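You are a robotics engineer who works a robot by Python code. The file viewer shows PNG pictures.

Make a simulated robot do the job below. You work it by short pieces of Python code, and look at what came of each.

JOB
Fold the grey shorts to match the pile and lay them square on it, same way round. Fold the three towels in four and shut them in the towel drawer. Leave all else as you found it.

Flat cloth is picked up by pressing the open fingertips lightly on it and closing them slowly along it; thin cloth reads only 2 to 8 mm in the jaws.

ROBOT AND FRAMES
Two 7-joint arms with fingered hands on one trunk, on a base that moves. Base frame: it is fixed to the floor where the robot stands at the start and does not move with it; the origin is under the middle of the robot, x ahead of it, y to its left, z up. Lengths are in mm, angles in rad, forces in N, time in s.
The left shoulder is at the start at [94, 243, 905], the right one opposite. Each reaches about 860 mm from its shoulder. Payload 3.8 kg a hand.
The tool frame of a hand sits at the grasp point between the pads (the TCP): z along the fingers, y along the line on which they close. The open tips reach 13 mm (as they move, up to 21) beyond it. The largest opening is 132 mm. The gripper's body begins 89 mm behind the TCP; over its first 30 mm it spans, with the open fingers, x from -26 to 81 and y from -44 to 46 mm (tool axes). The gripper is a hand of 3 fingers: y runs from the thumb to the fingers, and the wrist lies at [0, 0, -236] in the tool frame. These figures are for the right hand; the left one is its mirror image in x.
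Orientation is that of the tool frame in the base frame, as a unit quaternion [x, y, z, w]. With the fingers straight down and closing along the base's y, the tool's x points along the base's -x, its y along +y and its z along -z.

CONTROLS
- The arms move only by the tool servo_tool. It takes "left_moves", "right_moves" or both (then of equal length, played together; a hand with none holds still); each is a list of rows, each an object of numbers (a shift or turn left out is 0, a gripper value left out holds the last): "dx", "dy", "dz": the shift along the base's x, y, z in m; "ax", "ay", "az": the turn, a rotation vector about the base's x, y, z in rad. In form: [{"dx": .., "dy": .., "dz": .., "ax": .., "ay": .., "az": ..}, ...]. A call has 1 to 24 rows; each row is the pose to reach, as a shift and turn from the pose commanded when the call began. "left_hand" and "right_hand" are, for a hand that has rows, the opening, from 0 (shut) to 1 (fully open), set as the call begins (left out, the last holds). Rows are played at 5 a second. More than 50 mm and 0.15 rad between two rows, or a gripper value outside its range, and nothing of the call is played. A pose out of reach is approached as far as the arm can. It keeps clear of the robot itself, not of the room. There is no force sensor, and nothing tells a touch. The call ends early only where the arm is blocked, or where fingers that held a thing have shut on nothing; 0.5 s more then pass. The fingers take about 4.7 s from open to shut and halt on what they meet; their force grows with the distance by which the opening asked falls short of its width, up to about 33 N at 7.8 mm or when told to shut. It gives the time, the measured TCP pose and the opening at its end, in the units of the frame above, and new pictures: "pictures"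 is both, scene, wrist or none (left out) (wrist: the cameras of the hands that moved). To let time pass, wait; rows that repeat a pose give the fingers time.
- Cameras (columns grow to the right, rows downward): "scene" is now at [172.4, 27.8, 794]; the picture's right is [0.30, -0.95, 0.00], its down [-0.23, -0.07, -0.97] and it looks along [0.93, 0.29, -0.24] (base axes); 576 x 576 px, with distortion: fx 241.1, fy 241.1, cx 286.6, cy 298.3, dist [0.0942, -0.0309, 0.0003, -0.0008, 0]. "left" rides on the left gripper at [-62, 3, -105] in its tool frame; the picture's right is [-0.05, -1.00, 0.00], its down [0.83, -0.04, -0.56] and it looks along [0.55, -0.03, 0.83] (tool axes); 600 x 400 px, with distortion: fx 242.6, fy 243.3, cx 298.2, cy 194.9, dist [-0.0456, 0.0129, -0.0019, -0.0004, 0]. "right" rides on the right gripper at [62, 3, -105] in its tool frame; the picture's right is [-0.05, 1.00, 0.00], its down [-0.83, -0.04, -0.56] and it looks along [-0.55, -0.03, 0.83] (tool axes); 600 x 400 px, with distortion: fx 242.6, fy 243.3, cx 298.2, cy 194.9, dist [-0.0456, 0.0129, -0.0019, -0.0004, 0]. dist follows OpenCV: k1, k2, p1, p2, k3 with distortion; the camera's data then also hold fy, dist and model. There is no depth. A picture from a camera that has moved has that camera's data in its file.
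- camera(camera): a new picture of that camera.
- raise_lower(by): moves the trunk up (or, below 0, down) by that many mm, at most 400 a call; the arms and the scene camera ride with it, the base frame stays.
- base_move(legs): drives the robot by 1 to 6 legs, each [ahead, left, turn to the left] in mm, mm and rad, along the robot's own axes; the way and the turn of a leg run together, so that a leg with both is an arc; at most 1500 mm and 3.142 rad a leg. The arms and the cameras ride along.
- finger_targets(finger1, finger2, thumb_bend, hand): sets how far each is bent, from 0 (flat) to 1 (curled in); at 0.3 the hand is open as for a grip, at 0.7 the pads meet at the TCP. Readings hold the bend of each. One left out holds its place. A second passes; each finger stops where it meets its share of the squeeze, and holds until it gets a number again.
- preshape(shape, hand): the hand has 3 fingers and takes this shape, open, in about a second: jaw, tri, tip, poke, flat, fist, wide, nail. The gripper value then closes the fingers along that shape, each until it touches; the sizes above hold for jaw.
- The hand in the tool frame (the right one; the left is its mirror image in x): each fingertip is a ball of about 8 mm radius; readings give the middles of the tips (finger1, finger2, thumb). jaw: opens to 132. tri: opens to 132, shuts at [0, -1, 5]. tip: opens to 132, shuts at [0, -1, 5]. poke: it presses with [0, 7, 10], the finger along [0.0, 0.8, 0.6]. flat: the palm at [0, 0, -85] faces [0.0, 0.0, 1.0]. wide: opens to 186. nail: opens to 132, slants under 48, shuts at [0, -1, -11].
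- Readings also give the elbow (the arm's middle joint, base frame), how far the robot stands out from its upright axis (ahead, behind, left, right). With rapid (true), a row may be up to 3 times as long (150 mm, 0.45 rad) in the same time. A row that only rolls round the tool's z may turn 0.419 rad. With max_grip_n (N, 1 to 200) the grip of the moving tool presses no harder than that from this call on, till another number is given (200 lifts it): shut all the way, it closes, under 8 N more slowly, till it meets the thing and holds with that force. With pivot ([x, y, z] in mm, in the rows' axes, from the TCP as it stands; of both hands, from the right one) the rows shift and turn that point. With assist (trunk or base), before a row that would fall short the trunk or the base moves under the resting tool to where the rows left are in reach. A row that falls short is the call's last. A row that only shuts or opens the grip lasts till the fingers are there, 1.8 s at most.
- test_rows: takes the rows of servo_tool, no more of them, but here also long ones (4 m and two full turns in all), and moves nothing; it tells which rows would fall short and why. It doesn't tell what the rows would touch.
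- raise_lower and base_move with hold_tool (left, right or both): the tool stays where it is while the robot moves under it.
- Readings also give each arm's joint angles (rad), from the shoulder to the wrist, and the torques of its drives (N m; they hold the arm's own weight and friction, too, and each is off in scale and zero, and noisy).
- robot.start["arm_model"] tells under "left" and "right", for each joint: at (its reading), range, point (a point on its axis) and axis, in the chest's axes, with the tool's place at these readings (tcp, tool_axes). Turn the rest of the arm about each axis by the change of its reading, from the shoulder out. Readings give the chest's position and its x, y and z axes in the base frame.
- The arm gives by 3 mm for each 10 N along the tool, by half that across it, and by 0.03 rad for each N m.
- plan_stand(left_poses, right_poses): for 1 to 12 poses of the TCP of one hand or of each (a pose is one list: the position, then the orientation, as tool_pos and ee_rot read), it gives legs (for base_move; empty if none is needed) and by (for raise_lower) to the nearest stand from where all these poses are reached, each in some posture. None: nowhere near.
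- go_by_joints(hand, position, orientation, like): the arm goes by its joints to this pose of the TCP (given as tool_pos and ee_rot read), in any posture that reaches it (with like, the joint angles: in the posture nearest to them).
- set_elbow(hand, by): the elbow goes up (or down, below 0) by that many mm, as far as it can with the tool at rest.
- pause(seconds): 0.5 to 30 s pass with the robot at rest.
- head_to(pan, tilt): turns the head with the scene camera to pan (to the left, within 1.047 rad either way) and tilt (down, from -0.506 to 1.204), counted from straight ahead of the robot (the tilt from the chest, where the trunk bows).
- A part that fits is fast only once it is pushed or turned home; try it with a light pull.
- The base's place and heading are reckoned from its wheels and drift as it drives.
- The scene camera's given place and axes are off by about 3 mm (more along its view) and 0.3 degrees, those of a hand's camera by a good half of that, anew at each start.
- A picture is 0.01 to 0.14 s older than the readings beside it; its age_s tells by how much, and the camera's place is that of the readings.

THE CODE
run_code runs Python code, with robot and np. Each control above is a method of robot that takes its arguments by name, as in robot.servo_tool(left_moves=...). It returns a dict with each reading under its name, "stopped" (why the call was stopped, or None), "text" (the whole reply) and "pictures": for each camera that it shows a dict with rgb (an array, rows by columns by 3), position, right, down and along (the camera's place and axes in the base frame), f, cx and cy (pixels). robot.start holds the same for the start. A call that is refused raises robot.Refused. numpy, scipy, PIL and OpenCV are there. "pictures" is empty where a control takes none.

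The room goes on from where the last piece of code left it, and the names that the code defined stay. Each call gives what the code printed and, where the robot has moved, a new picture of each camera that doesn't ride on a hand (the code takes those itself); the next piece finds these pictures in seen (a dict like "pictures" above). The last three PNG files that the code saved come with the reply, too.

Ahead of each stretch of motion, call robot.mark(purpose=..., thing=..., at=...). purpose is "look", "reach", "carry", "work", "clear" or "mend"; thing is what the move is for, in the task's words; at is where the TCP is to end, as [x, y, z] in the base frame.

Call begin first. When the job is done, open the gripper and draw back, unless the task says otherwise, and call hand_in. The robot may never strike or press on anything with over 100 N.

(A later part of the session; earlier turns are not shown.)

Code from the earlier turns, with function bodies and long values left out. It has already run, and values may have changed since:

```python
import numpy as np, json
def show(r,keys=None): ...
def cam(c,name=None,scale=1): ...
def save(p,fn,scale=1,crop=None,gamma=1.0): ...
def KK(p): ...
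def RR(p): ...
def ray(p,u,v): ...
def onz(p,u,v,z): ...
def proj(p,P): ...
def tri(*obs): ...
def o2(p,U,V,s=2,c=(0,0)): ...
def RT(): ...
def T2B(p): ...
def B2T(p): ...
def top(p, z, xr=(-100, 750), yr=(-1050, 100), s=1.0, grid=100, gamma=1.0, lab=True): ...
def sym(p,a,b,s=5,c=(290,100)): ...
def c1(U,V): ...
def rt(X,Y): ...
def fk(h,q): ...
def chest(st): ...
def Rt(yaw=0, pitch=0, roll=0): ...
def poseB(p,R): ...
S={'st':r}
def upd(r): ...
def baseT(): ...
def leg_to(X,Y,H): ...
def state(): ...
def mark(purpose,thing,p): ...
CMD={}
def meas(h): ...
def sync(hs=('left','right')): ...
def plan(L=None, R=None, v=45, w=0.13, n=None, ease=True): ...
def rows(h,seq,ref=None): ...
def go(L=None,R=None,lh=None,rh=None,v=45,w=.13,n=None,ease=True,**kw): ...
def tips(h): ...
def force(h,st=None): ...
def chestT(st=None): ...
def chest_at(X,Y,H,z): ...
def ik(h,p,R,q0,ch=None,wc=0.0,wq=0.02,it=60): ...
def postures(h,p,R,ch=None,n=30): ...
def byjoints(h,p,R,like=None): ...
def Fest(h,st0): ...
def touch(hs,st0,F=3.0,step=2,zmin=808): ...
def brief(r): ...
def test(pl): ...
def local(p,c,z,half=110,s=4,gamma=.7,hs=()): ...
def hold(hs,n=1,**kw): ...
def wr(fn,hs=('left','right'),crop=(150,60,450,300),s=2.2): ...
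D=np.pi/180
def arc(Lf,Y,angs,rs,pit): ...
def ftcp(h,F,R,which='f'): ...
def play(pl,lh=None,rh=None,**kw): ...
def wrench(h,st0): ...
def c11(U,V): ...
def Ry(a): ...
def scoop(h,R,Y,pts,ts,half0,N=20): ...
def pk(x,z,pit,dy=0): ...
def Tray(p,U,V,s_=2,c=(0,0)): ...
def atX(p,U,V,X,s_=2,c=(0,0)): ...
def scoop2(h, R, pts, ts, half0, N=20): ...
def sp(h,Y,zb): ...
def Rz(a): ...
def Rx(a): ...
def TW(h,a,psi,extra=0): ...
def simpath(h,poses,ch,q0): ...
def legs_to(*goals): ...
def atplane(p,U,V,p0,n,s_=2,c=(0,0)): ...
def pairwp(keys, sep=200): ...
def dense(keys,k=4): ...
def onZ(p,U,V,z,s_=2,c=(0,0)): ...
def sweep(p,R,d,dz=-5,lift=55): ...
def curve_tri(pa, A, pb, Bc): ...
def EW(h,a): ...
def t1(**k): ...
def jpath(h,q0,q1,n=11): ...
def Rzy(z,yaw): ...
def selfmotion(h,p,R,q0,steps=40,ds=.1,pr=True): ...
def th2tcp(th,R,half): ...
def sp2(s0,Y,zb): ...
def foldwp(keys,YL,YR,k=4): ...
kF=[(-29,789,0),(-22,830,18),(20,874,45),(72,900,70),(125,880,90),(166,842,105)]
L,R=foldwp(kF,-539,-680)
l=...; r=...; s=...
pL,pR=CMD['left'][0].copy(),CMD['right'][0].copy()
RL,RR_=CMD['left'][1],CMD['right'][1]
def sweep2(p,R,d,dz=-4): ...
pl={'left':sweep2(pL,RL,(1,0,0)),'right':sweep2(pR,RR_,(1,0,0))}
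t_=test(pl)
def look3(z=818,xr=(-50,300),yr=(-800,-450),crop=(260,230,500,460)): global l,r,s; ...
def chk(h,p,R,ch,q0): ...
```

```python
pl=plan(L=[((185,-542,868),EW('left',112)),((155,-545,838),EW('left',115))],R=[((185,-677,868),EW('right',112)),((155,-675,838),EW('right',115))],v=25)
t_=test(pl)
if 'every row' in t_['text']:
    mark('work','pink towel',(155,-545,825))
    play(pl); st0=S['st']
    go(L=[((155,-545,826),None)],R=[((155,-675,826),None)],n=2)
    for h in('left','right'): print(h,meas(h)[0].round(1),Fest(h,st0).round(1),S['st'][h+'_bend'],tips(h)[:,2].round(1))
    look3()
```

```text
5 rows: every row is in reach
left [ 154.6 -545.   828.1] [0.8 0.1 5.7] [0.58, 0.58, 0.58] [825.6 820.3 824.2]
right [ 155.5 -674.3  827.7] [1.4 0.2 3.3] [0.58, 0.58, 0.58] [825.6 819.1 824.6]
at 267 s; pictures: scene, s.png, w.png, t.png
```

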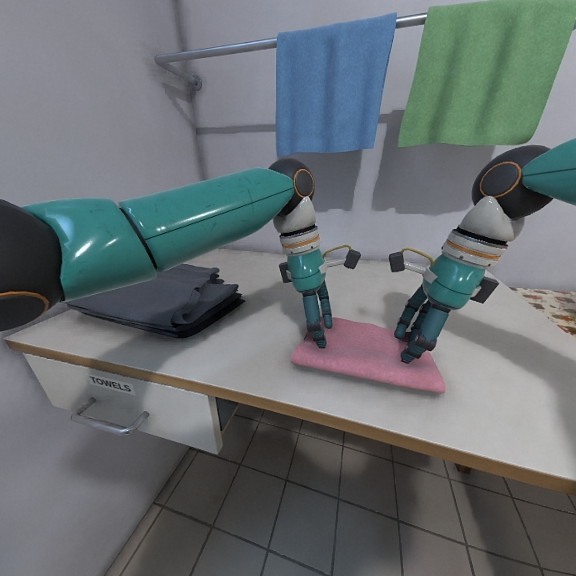

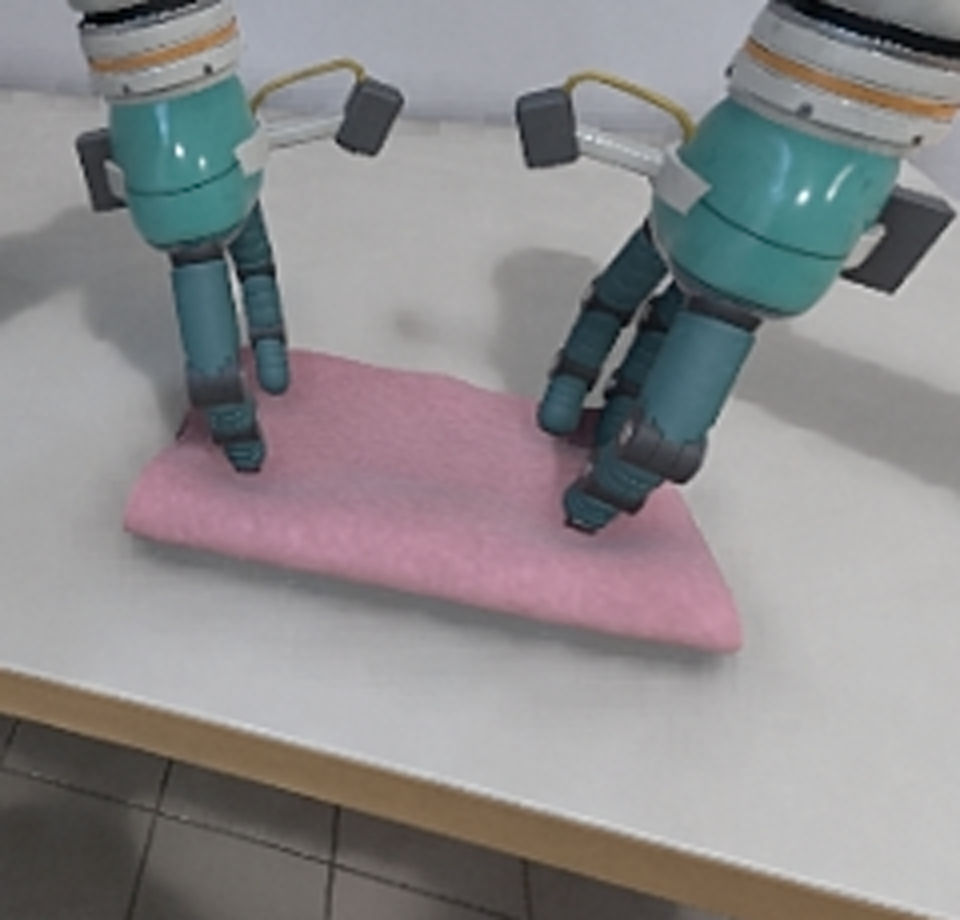

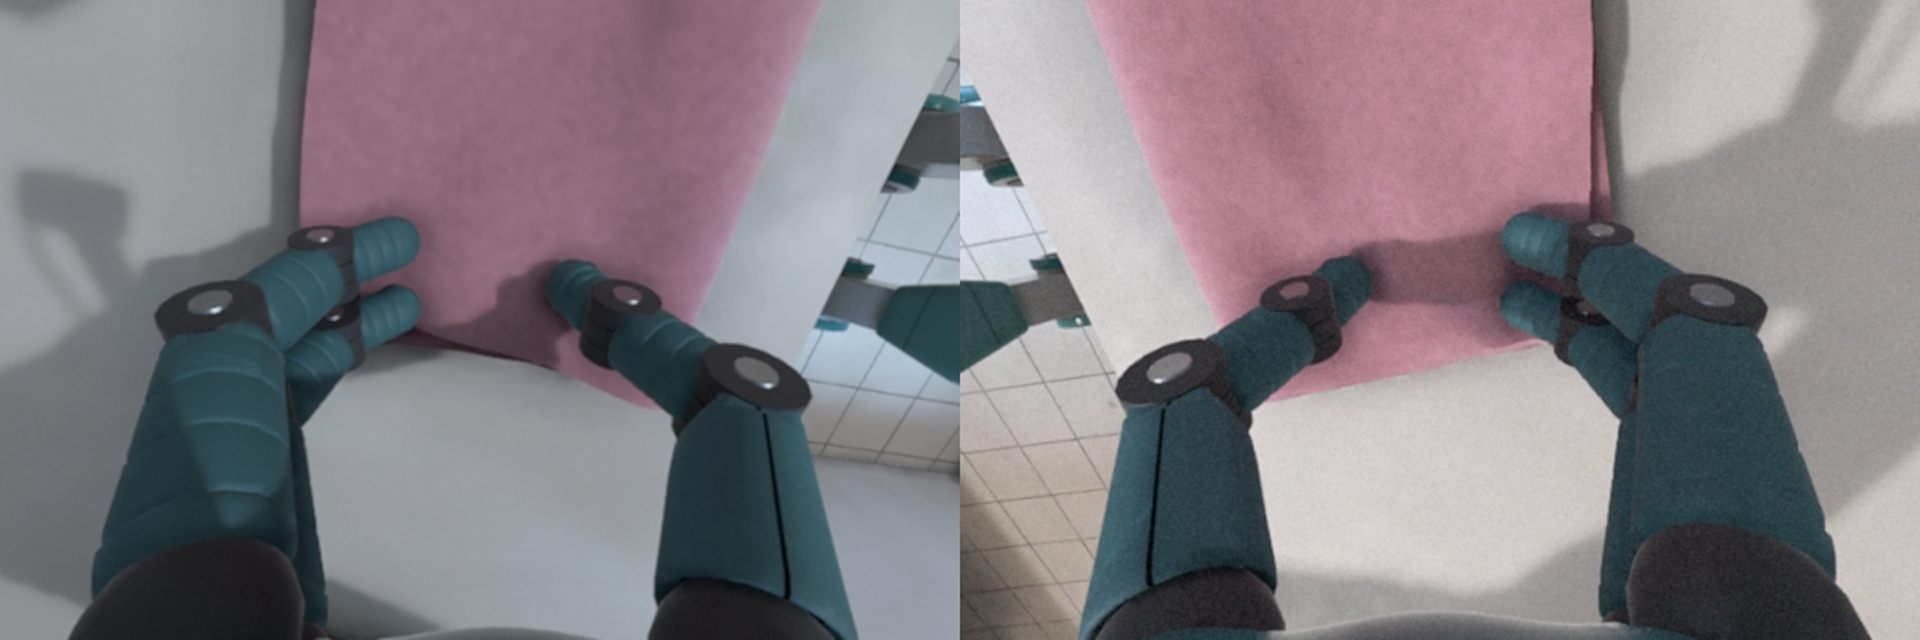

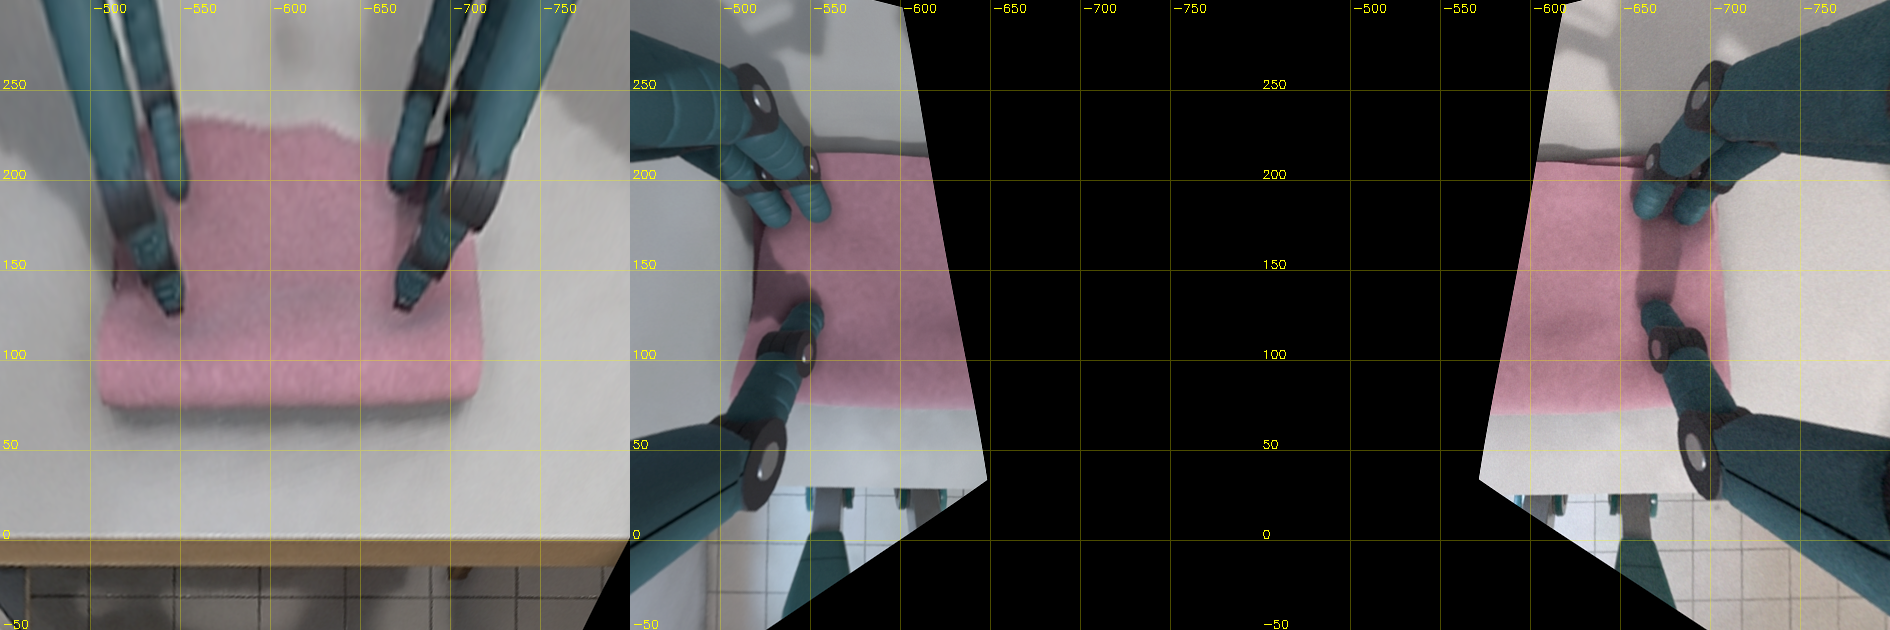

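```python
pa=plan(L=[((56,-615,826),None)],R=[((56,-745,826),None)],v=16)
lift=lambda h,pl_,dz:[(pl_[h][-1][0]+[0,0,z],pl_[h][-1][1]) for z in dz]
pl={h:pa[h]+lift(h,pa,(0,12,35,52)) for h in pa}
t_=test(pl)
if 'every row' in t_['text']:
    mark('carry','pink towel',(56,-615,826))
    print(play(pl));state();look3(xr=(-100,250),yr=(-850,-500),crop=(300,300,560,560))
```

```text
13 rows: every row is in reach
True
t 270.6 base [-408.125 -612.135   -0.009] chest [-418.92  -611.213 1180.6  ] bow 0.14 out [530.0, 280.0, 350.0, 500.0]
  left [  56.2 -614.9  878.7] z [ 0.02 -0.25 -0.97] y [ 0.99  0.12 -0.01] w 39.3 elb [-116. -334.  999.] q [ 1.01  0.34 -0.62  1.6   0.97 -1.78  1.16]
  right [  56.1 -744.6  878.4] z [ 0.01  0.25 -0.97] y [ 0.99 -0.11 -0.02] w 40.1 elb [ -124. -1043.  1140.] q [ 1.28  0.97 -1.18  1.75  1.53 -1.25  1.13]
at 271 s; pictures: scene, s.png, w.png, t.png
```

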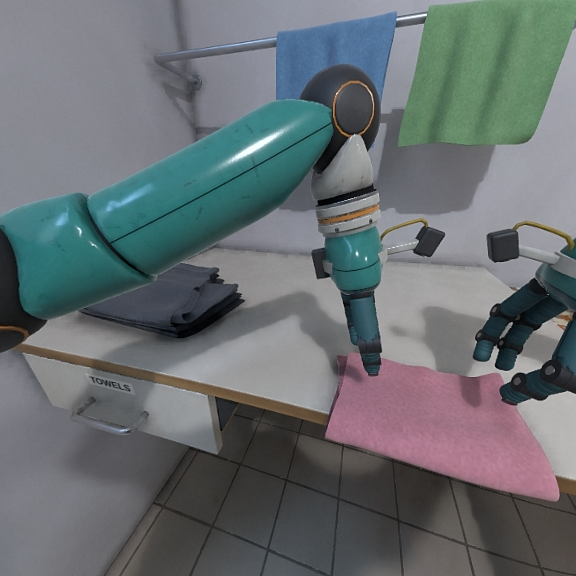

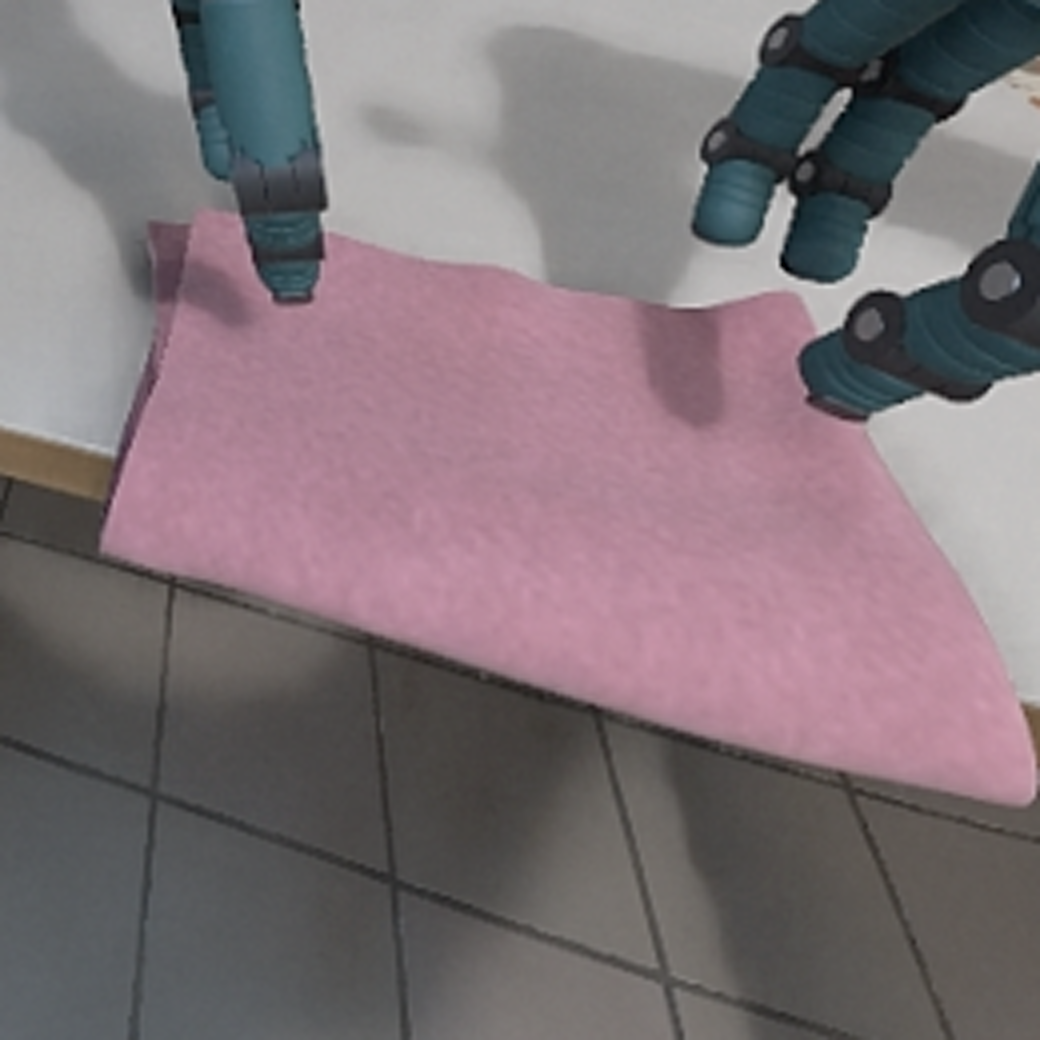

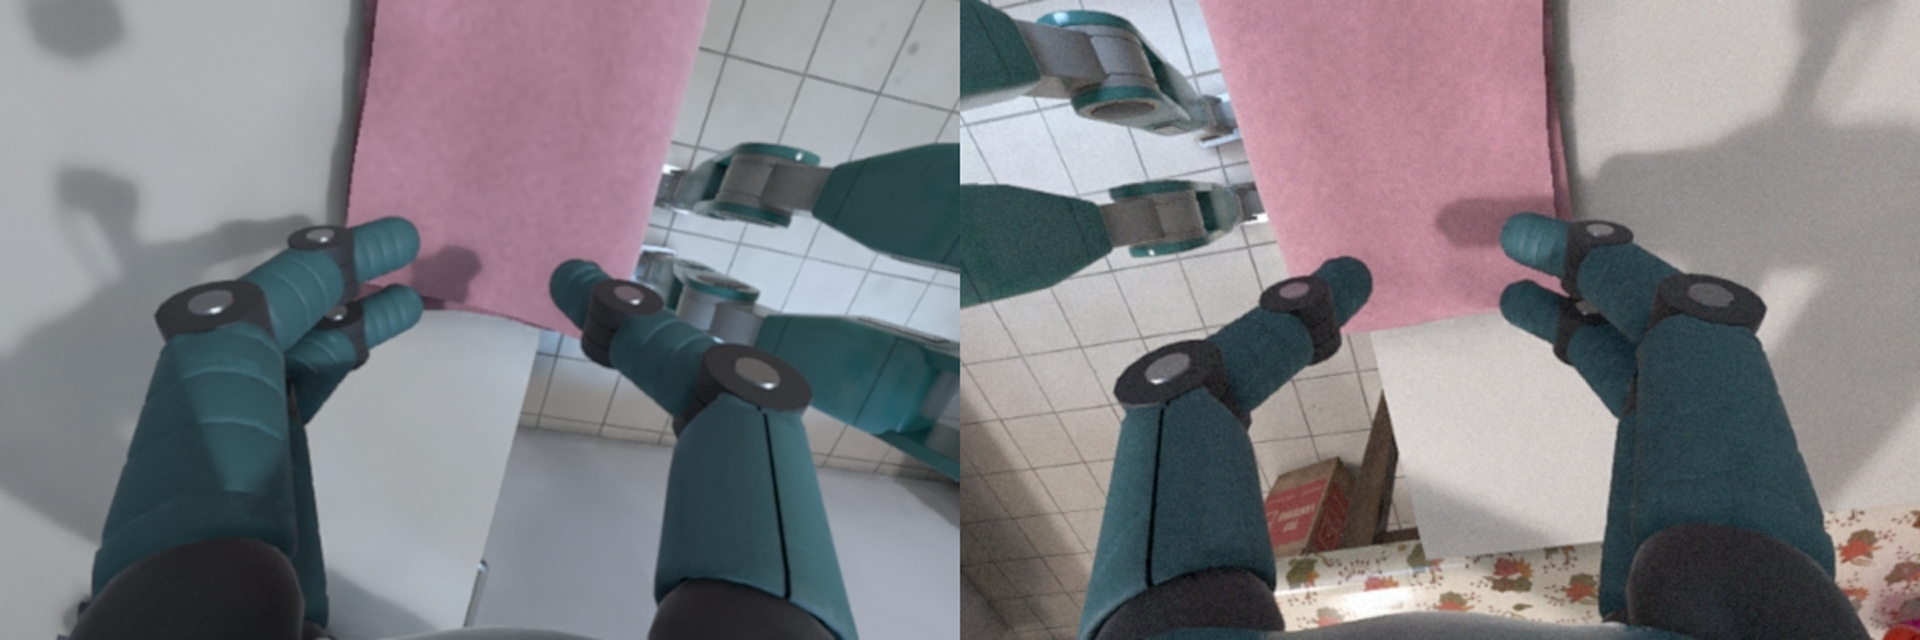

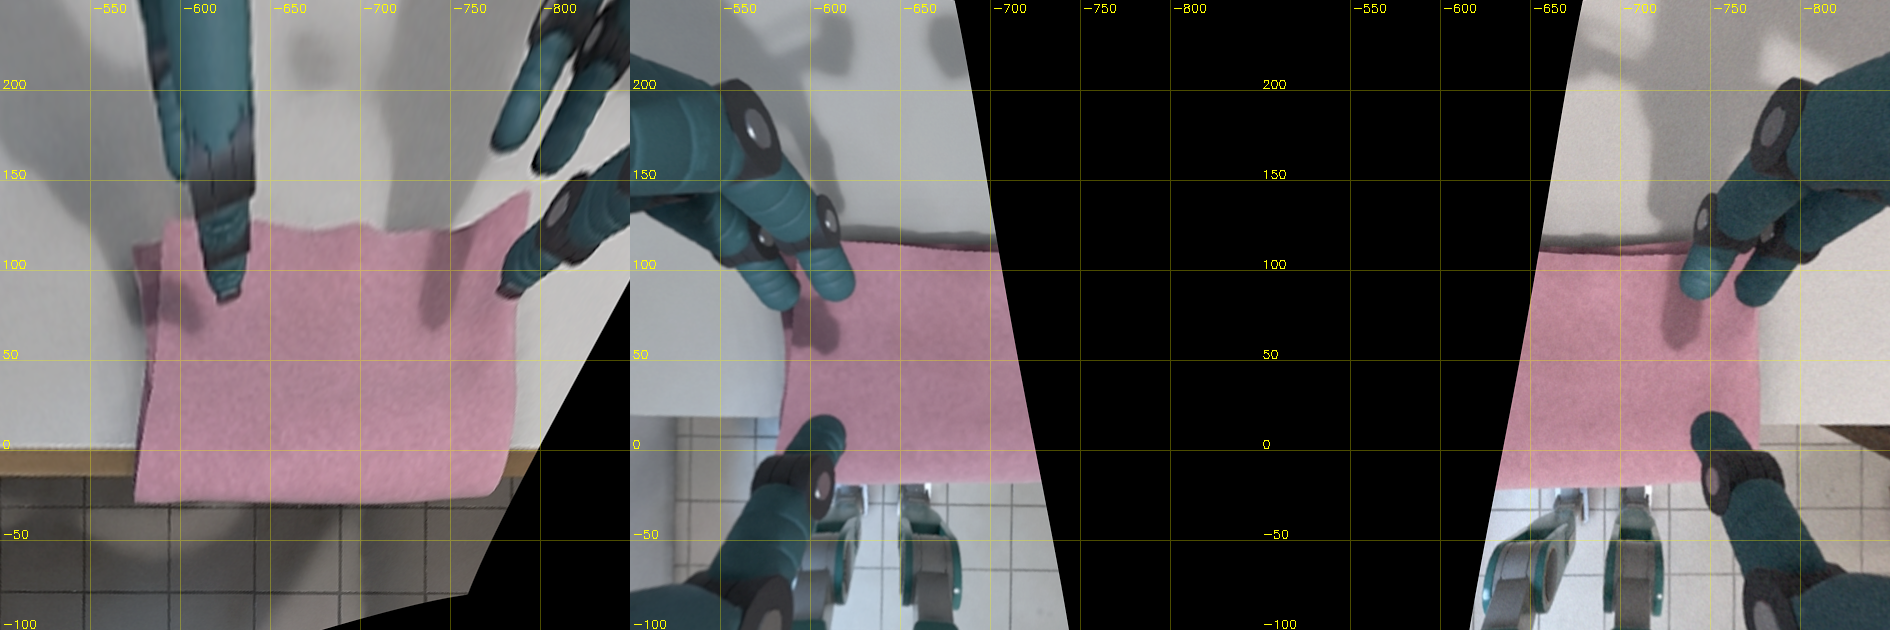

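```python
c5=(10,340)
save(s,'s.png',5,crop=(10,340,250,480),gamma=.8)
for X in(15,20,25):
    a=atX(s,184,803,X);b_=atX(s,291,829,X);z=(a[2]+b_[2])/2
    print(X,a.round(),b_.round(),'bar',onZ(s,151,835,z).round(),onZ(s,249,860,z).round(),'front corners',atX(s,418,791,X).round(),atX(s,436,908,X).round(),atX(s,48,707,X).round(),atX(s,105,808,X).round())
```

```text
15 [  15. -142.  692.] [  15. -261.  696.] bar [ -19. -150.  694.] [ -16. -250.  694.] front corners [  15. -398.  779.] [  15. -396.  645.] [ 15. -23. 778.] [ 15. -23. 650.]
20 [  20. -132.  684.] [  20. -254.  687.] bar [ -14. -140.  685.] [ -12. -242.  685.] front corners [  20. -393.  773.] [  20. -392.  636.] [ 20. -11. 771.] [ 20. -10. 641.]
25 [  25. -122.  675.] [  25. -246.  679.] bar [ -10. -130.  677.] [  -8. -235.  677.] front corners [  25. -389.  766.] [  25. -388.  626.] [ 25.   2. 765.] [ 25.   2. 632.]
at 271 s; pictures: s.png
```

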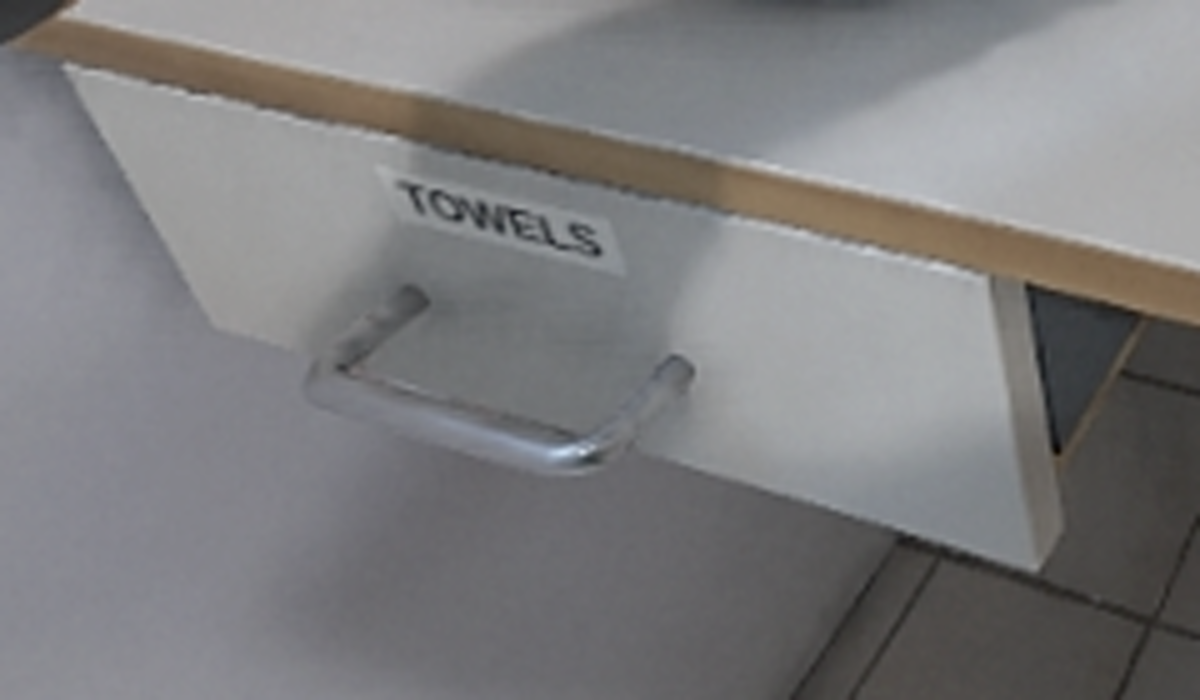

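```python
mark('reach','towel drawer',(-72,-198,740))
r_=upd(robot.base_move(legs=legs_to((-408,-680,0.0)))); sync(); state()
HR=Rt(0,50*D)
PL_=Rt(-16*D,92*D);PR_=Rt(16*D,92*D)
pl=t1(L=[((-10,-560,880),EW('left',100)),((-65,-360,820),Rt(0,35*D)),((-75,-198,740),HR)],R=[((0,-800,880),EW('right',95)),((-60,-780,845),EW('right',58)),((-85,-765,808),PR_)])
if pl:
    print(play(pl,lh=.4,rh=.5));state()
    upd(robot.head_to(pan=0.6,tilt=0.8))
    s=cam('scene');l=cam('left');r=cam('right');save(l,'l.png',2,gamma=.8);save(r,'r.png',2,gamma=.8);save(s,'s.png',2,gamma=.8)
```

```text
t 272.2 base [-409.392 -679.447   -0.003] chest [-419.518 -678.928 1180.6  ] bow 0.14 out [530.0, 280.0, 350.0, 500.0]
  left [  55.8 -678.5  878.4] z [ 0.02 -0.25 -0.97] y [ 0.99  0.13 -0.01] w 39.3 elb [-119. -399.  999.] q [ 1.01  0.34 -0.62  1.6   0.97 -1.78  1.16]
  right [  56.6 -807.9  877.8] z [ 0.01  0.25 -0.97] y [ 0.99 -0.11 -0.01] w 40.3 elb [ -121. -1107.  1140.] q [ 1.28  0.97 -1.18  1.75  1.53 -1.25  1.13]
14 OK
True
t 275.6 base [-409.327 -679.636   -0.003] chest [-420.027 -678.681 1181.   ] bow 0.14 out [370.0, 280.0, 600.0, 490.0]
  left [ -75.3 -197.5  740. ] z [ 0.77  0.   -0.64] y [ 0.64 -0.    0.77] w 52.1 elb [-502. -153. 1057.] q [-0.46  1.11 -0.14  1.92  0.06 -0.29  1.01]
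  right [ -84.9 -764.6  808.1] z [0.96 0.28 0.03] y [-0.03 -0.01  1.  ] w 65.1 elb [ -278. -1097.   932.] q [ 0.5   0.71 -1.7   1.95 -1.38 -1.46  1.94]
at 277 s; pictures: scene, l.png, r.png, s.png
```

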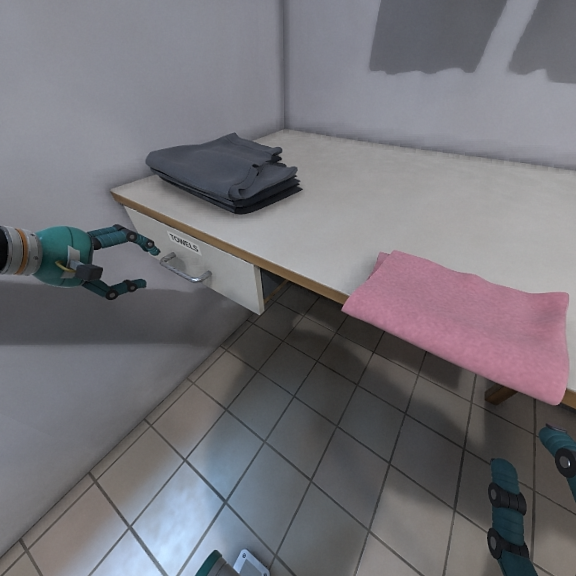

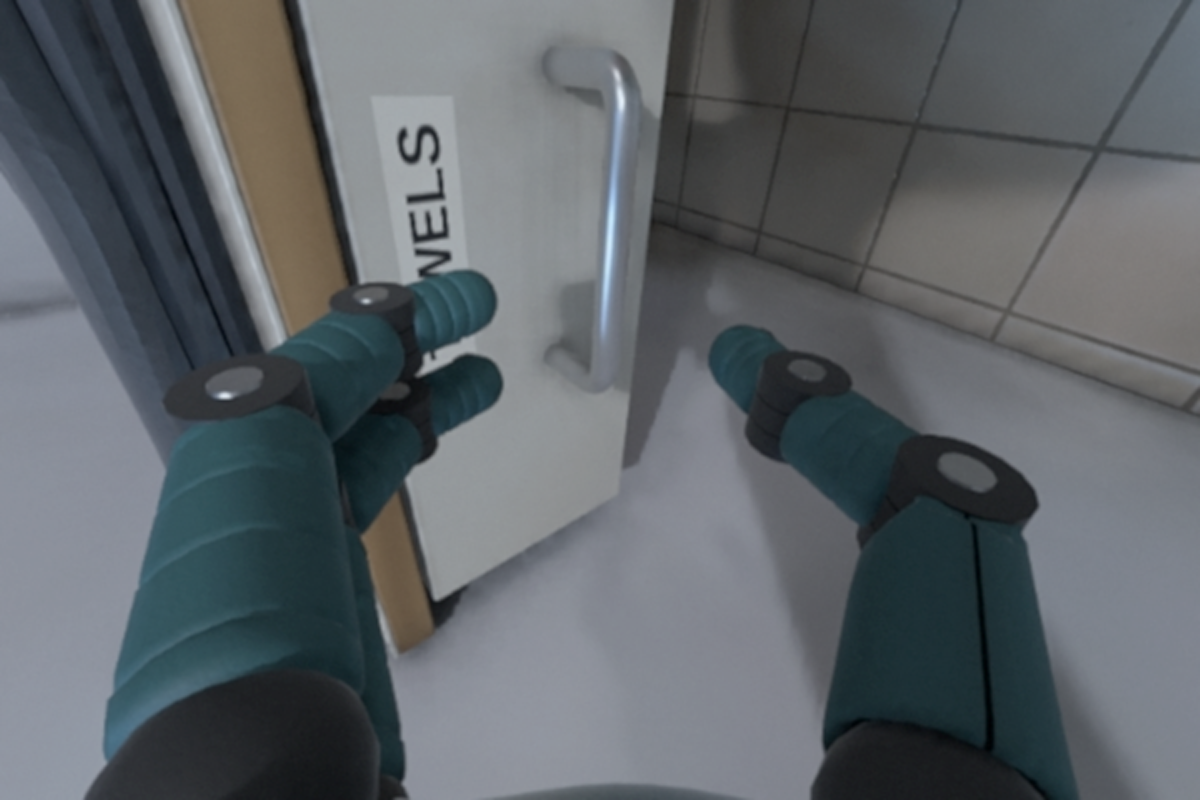

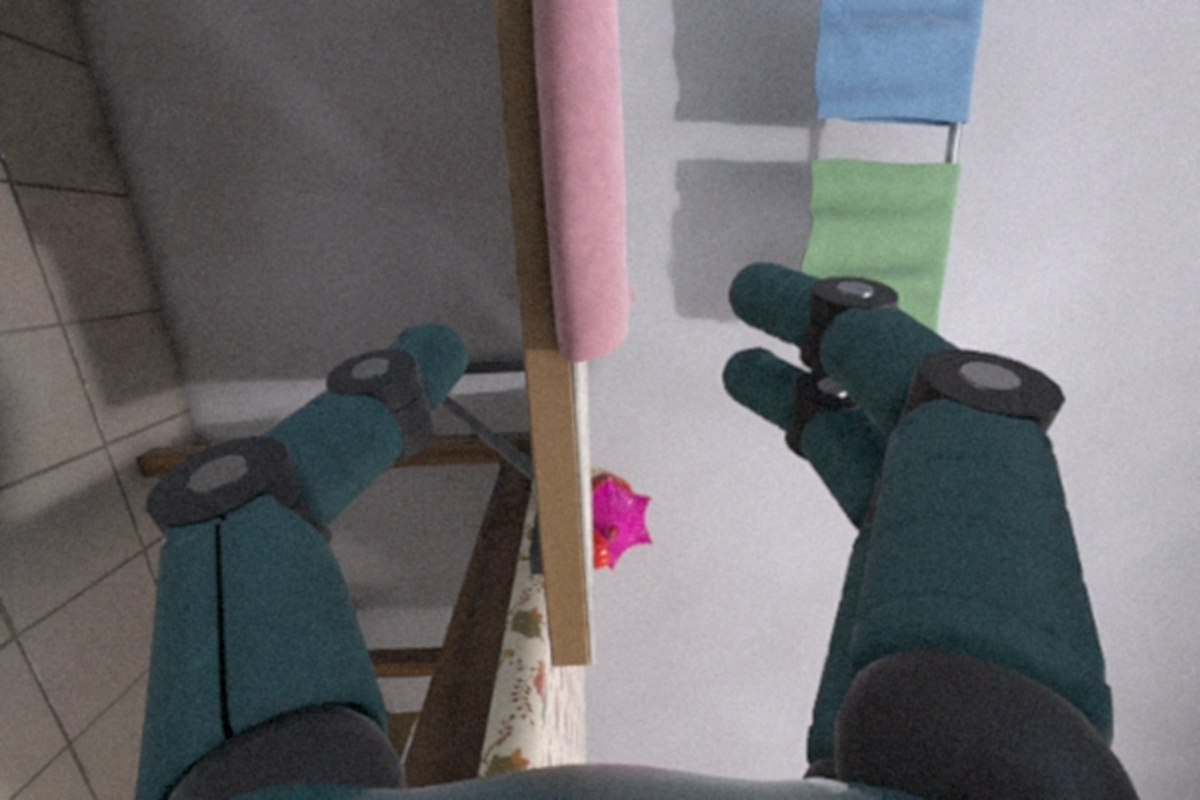

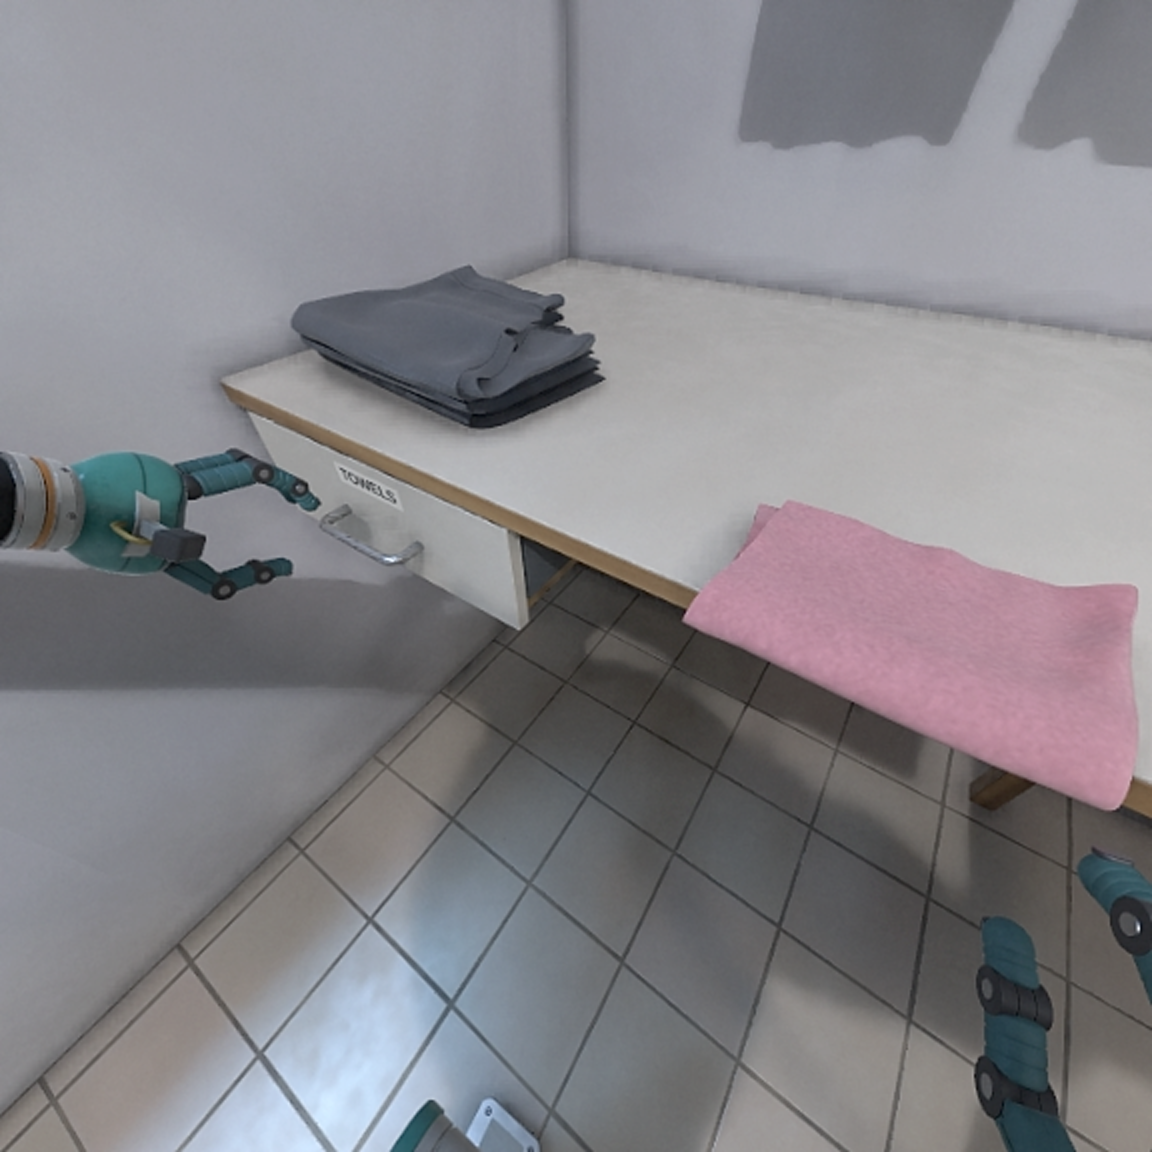

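```python
for nm,ob in (('postL',[o2(l,558,355),o2(s,345,510)]),('postR',[o2(l,562,66),o2(s,416,547)]),('cornerL',[o2(l,600,378),o2(s,323,524)]),('cornerR',[o2(l,622,75),o2(s,389,560)]),('frontBL',[o2(l,619,493),o2(s,283,478)]),('frontTL',[o2(l,434,600),o2(s,246,411)]),('tableL',[o2(l,392,655),o2(s,219,380)])):
    X,e=tri(*ob);print(nm,B2T(X).round(),e)
print('edge',[onZ(s,U,V,800).round() for U,V in((219,380),(510,513),(690,590),(1145,782))])
print('wall base',[onZ(s,U,V,0).round() for U,V in((40,1085),(290,842),(490,645))])
```

```text
postL [  11. -142.  693.] [array([-3.3,  1.9]), array([0.5, 1.5])]
postR [  10. -258.  693.] [array([-4.5,  1.6]), array([-0. ,  1.5])]
cornerL [ -22. -147.  695.] [array([-3.8,  1.8]), array([0.4, 1.6])]
cornerR [ -25. -257.  698.] [array([-6.6,  1.8]), array([-0.2,  1.9])]
frontBL [ -9. -56. 690.] [array([-20.8,   6.8]), array([ 1.3, 10.3])]
frontTL [ 22.   0. 770.] [array([-0.7,  2.6]), array([1.5, 0.7])]
tableL [ 21.  25. 799.] [array([-0.3,  2.4]), array([1.4, 0.5])]
edge [array([ 20.,  27., 800.]), array([  13., -402.,  800.]), array([  14., -564.,  800.]), array([  16., -798.,  800.])]
wall base [array([-660.,   21.,    0.]), array([-260.,   20.,    0.]), array([326.,  25.,   0.])]
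at 277 s; pictures: none, as the robot has not moved
```

```python
g=np.array([-18,-200,690.])
mark('reach','towel drawer',g)
go(L=[(g,HR)],lh=.25,v=18)
hold(['left'],n=2,lh=0,max_grip_n=18)
st=S['st'];print(meas('left')[0].round(1),st['left_grip_width'],st['left_bend']);st0=st
wr('w0.png',hs=('left',),crop=(100,0,500,330),s=1.6)
if st['left_grip_width']>4:
    pl=t1(L=[(g+[-220,0,0],HR)],v=22)
    if pl:
        mark('work','towel drawer',g+[-220,0,0])
        print(play(pl));state();print(Fest('left',st0).round(1))
        s=cam('scene');l=cam('left');save(l,'l.png',2,gamma=.8);save(s,'s.png',2,gamma=.8)
```

```text
[ -17.4 -200.   689.5] 8.8 [0.69, 0.69, 0.67]
11 OK
True
t 283.1 base [-409.36  -679.541   -0.003] chest [-419.779 -678.172 1180.9  ] bow 0.14 out [340.0, 300.0, 540.0, 490.0]
  left [-236.4 -197.8  690.1] z [ 0.77  0.01 -0.64] y [ 0.64 -0.    0.77] w 8.6 elb [-625. -230. 1055.] q [-0.83  0.79  0.    1.86 -0.11  0.04  0.83]
  right [ -84.6 -764.4  808. ] z [0.96 0.28 0.03] y [-0.03 -0.01  1.  ] w 65.1 elb [ -278. -1097.   932.] q [ 0.5   0.71 -1.7   1.95 -1.37 -1.46  1.94]
[ 28.3   9.4 -20.9]
at 283 s; pictures: scene, w0.png, l.png, s.png
```

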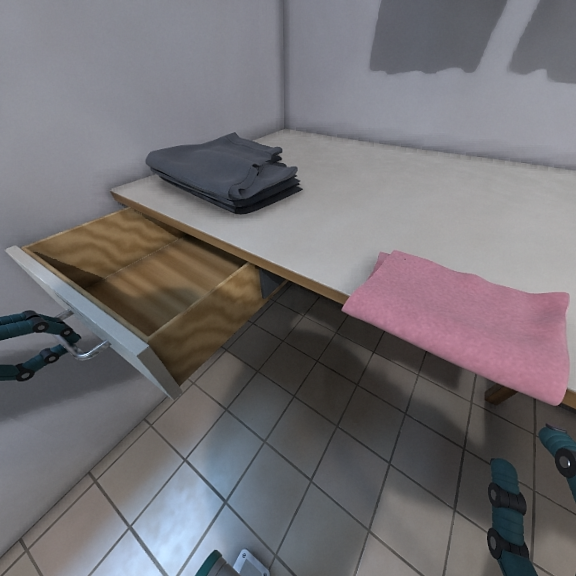

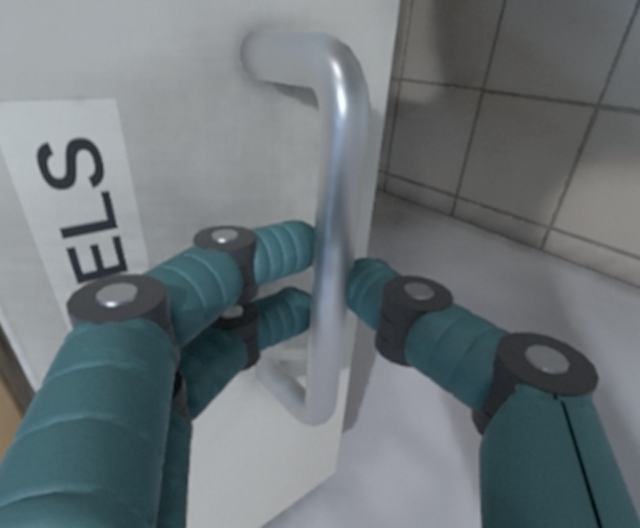

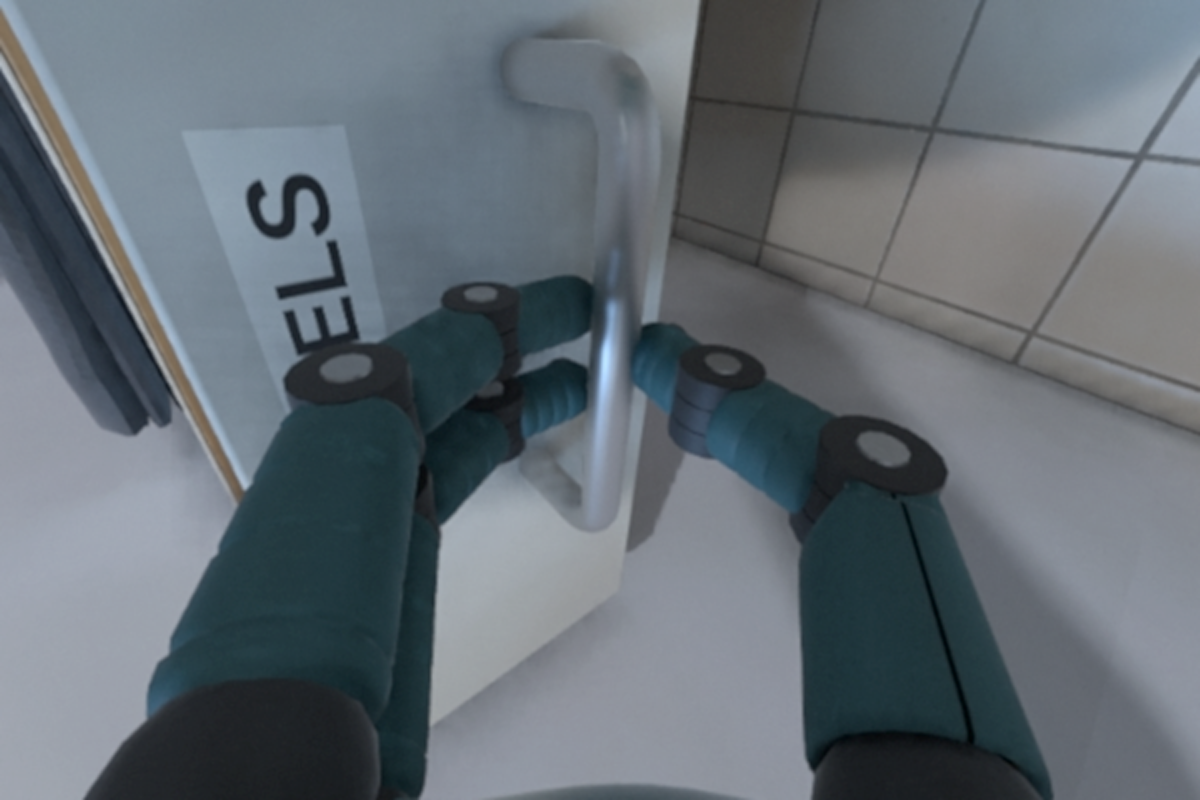

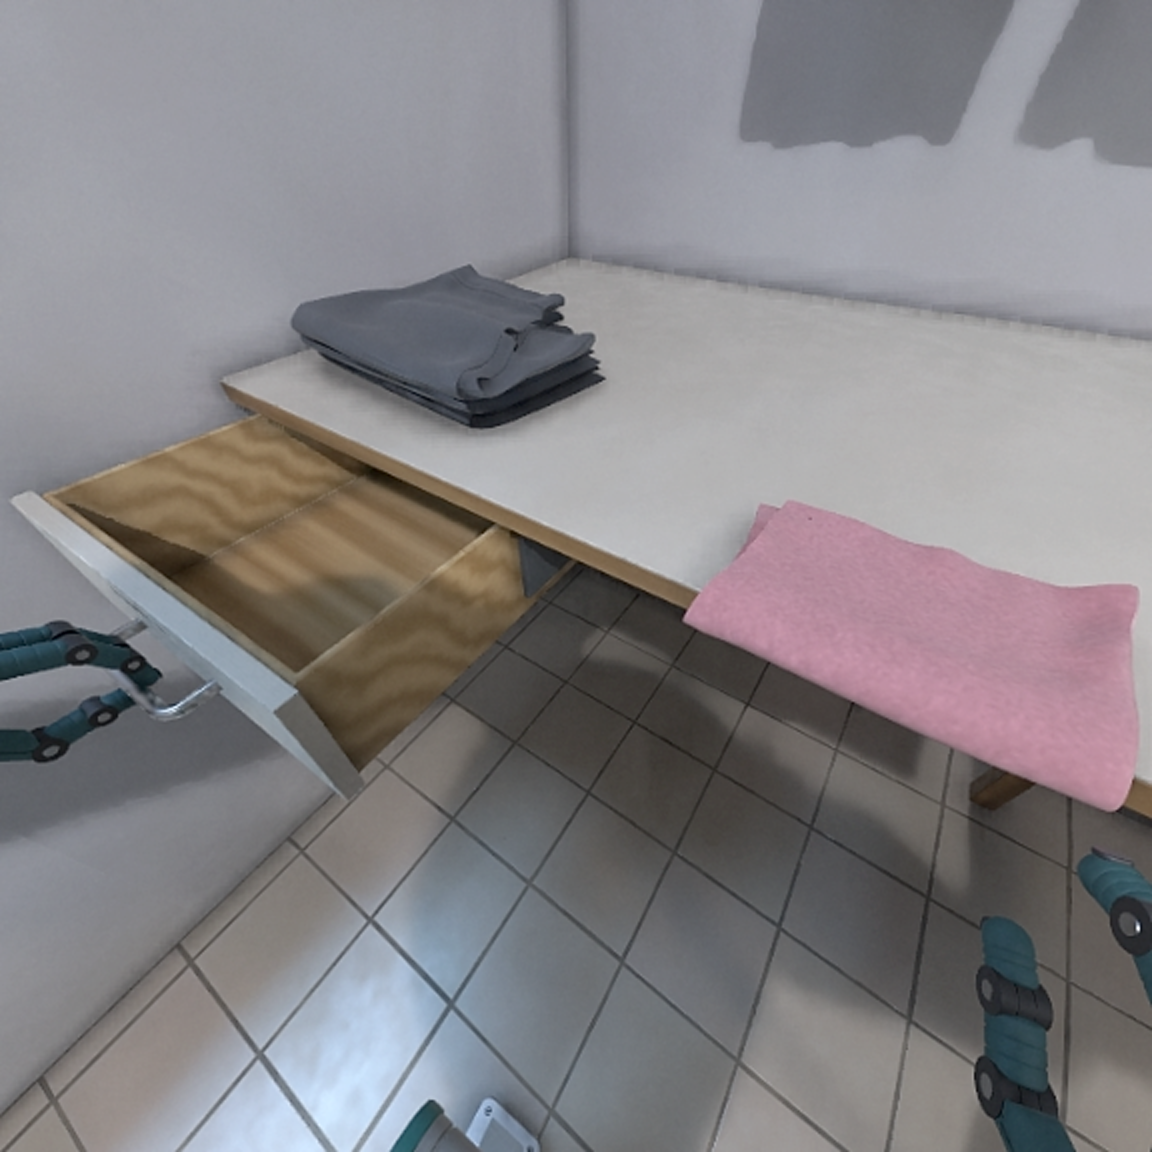

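```python
def atY(p,U,V,Y,s_=2,c=(0,0)): return atplane(p,U,V,np.array([0,float(Y),0]),np.array([0,1.,0]),s_,c)
print('front panel',[atX(s,U,V,-203).round() for U,V in((10,497),(274,712),(347,798))])
for z in(760,765,770): print(z,'rim',[onZ(s,U,V,z).round() for U,V in((47,496),(258,417),(298,677),(497,528))])
for Y in(-20,-30): print(Y,'floor/left wall',[atY(s,U,V,Y).round() for U,V in((172,578),(368,474))])
for Y in(-385,-380):print('right side bottom',[atY(s,U,V,Y).round() for U,V in((360,768),(527,598),(575,562))])
save(s,'s.png',4,crop=(0,170,300,410),gamma=.6)
```

```text
front panel [array([-203., -124.,  825.]), array([-203., -415.,  801.]), array([-203., -424.,  697.])]
760 rim [array([-175.,    4.,  760.]), array([ 29.,   3., 760.]), array([-174., -367.,  760.]), array([  29., -368.,  760.])]
765 rim [array([-176.,   -7.,  765.]), array([ 25.,  -9., 765.]), array([-175., -371.,  765.]), array([  24., -373.,  765.])]
770 rim [array([-177.,  -18.,  770.]), array([ 20., -20., 770.]), array([-176., -376.,  770.]), array([  19., -377.,  770.])]
-20 floor/left wall [array([-144.,  -20.,  643.]), array([125., -20., 645.])]
-30 floor/left wall [array([-146.,  -30.,  650.]), array([119., -30., 651.])]
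right side bottom [array([-179., -385.,  652.]), array([  41., -385.,  665.]), array([ 134., -385.,  649.])]
right side bottom [array([-177., -380.,  644.]), array([  47., -380.,  657.]), array([ 141., -380.,  641.])]
at 283 s; pictures: s.png
```

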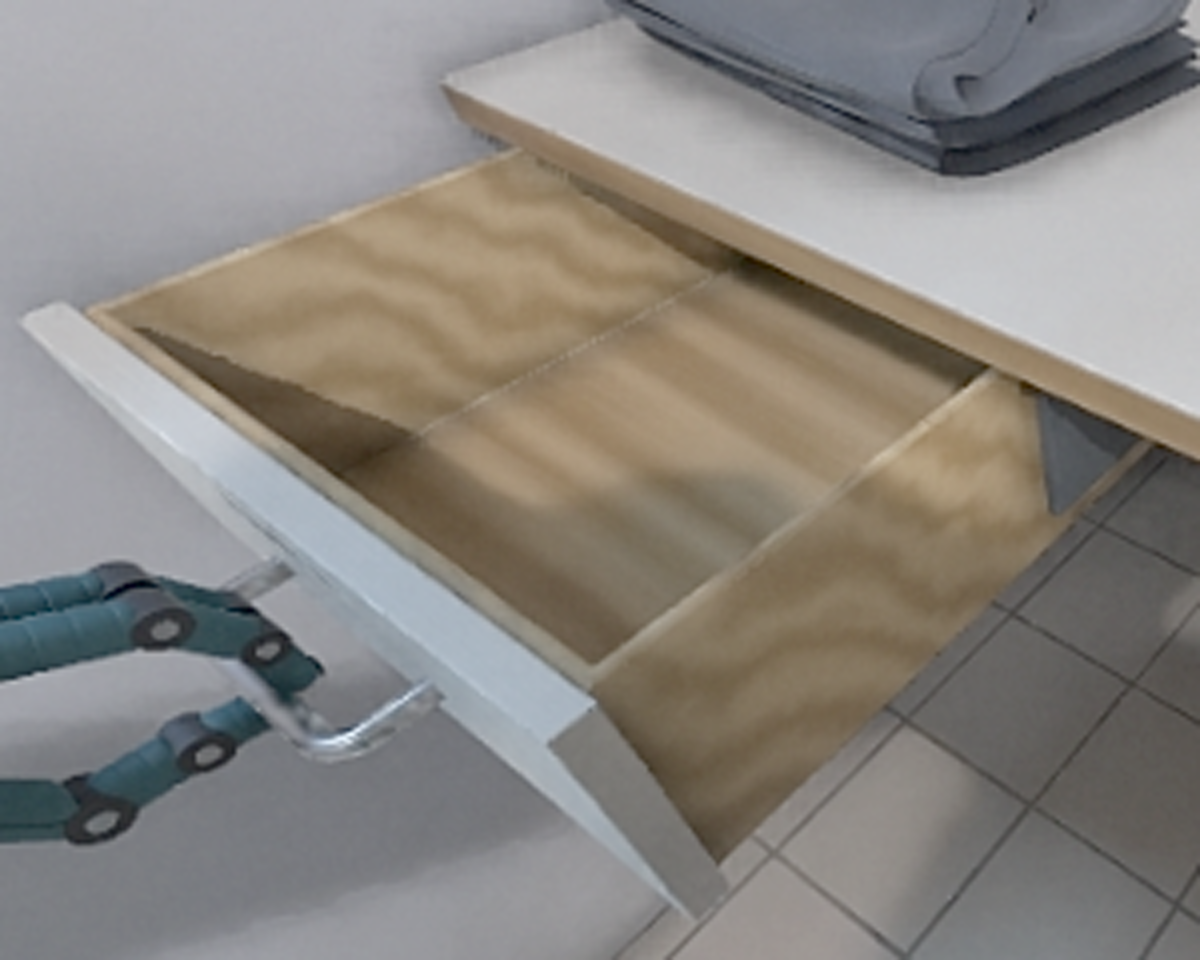

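```python
mark('work','towel drawer',g+[-320,0,0])
for k in range(3):
    st0=S['st'];p=CMD['left'][0]+[-34,0,0]
    ok=go(L=[(p,None)],n=3)
    lag=meas('left')[0]-p;print(ok,lag.round(1),S['st']['left_grip_width'],Fest('left',st0).round(1))
    if not ok or lag[0]>3.5 or S['st']['left_grip_width']<5: break
state();s=cam('scene');l=cam('left');save(l,'l.png',1,gamma=.8);save(s,'s.png',2,gamma=.7)
```

```text
True [1.8 2.2 0.2] 8.6 [ 3.2  2.  -2.2]
True [2.  2.5 0.2] 8.6 [ 2.3 -0.5 -0.6]
True [2.9 2.9 0.2] 8.6 [ 4.4  0.6 -3.4]
t 286.1 base [-409.36  -679.541   -0.003] chest [-418.486 -677.936 1180.1  ] bow 0.14 out [340.0, 350.0, 540.0, 490.0]
  left [-337.1 -197.1  690.2] z [ 0.77  0.01 -0.64] y [ 0.64 -0.    0.77] w 8.6 elb [-676. -278. 1084.] q [-1.02  0.64  0.08  1.79 -0.19  0.3   0.78]
  right [ -84.7 -764.3  807.4] z [0.96 0.28 0.03] y [-0.03 -0.01  1.  ] w 65.1 elb [ -278. -1098.   931.] q [ 0.51  0.71 -1.7   1.96 -1.38 -1.46  1.93]
at 286 s; pictures: scene, l.png, s.png
```

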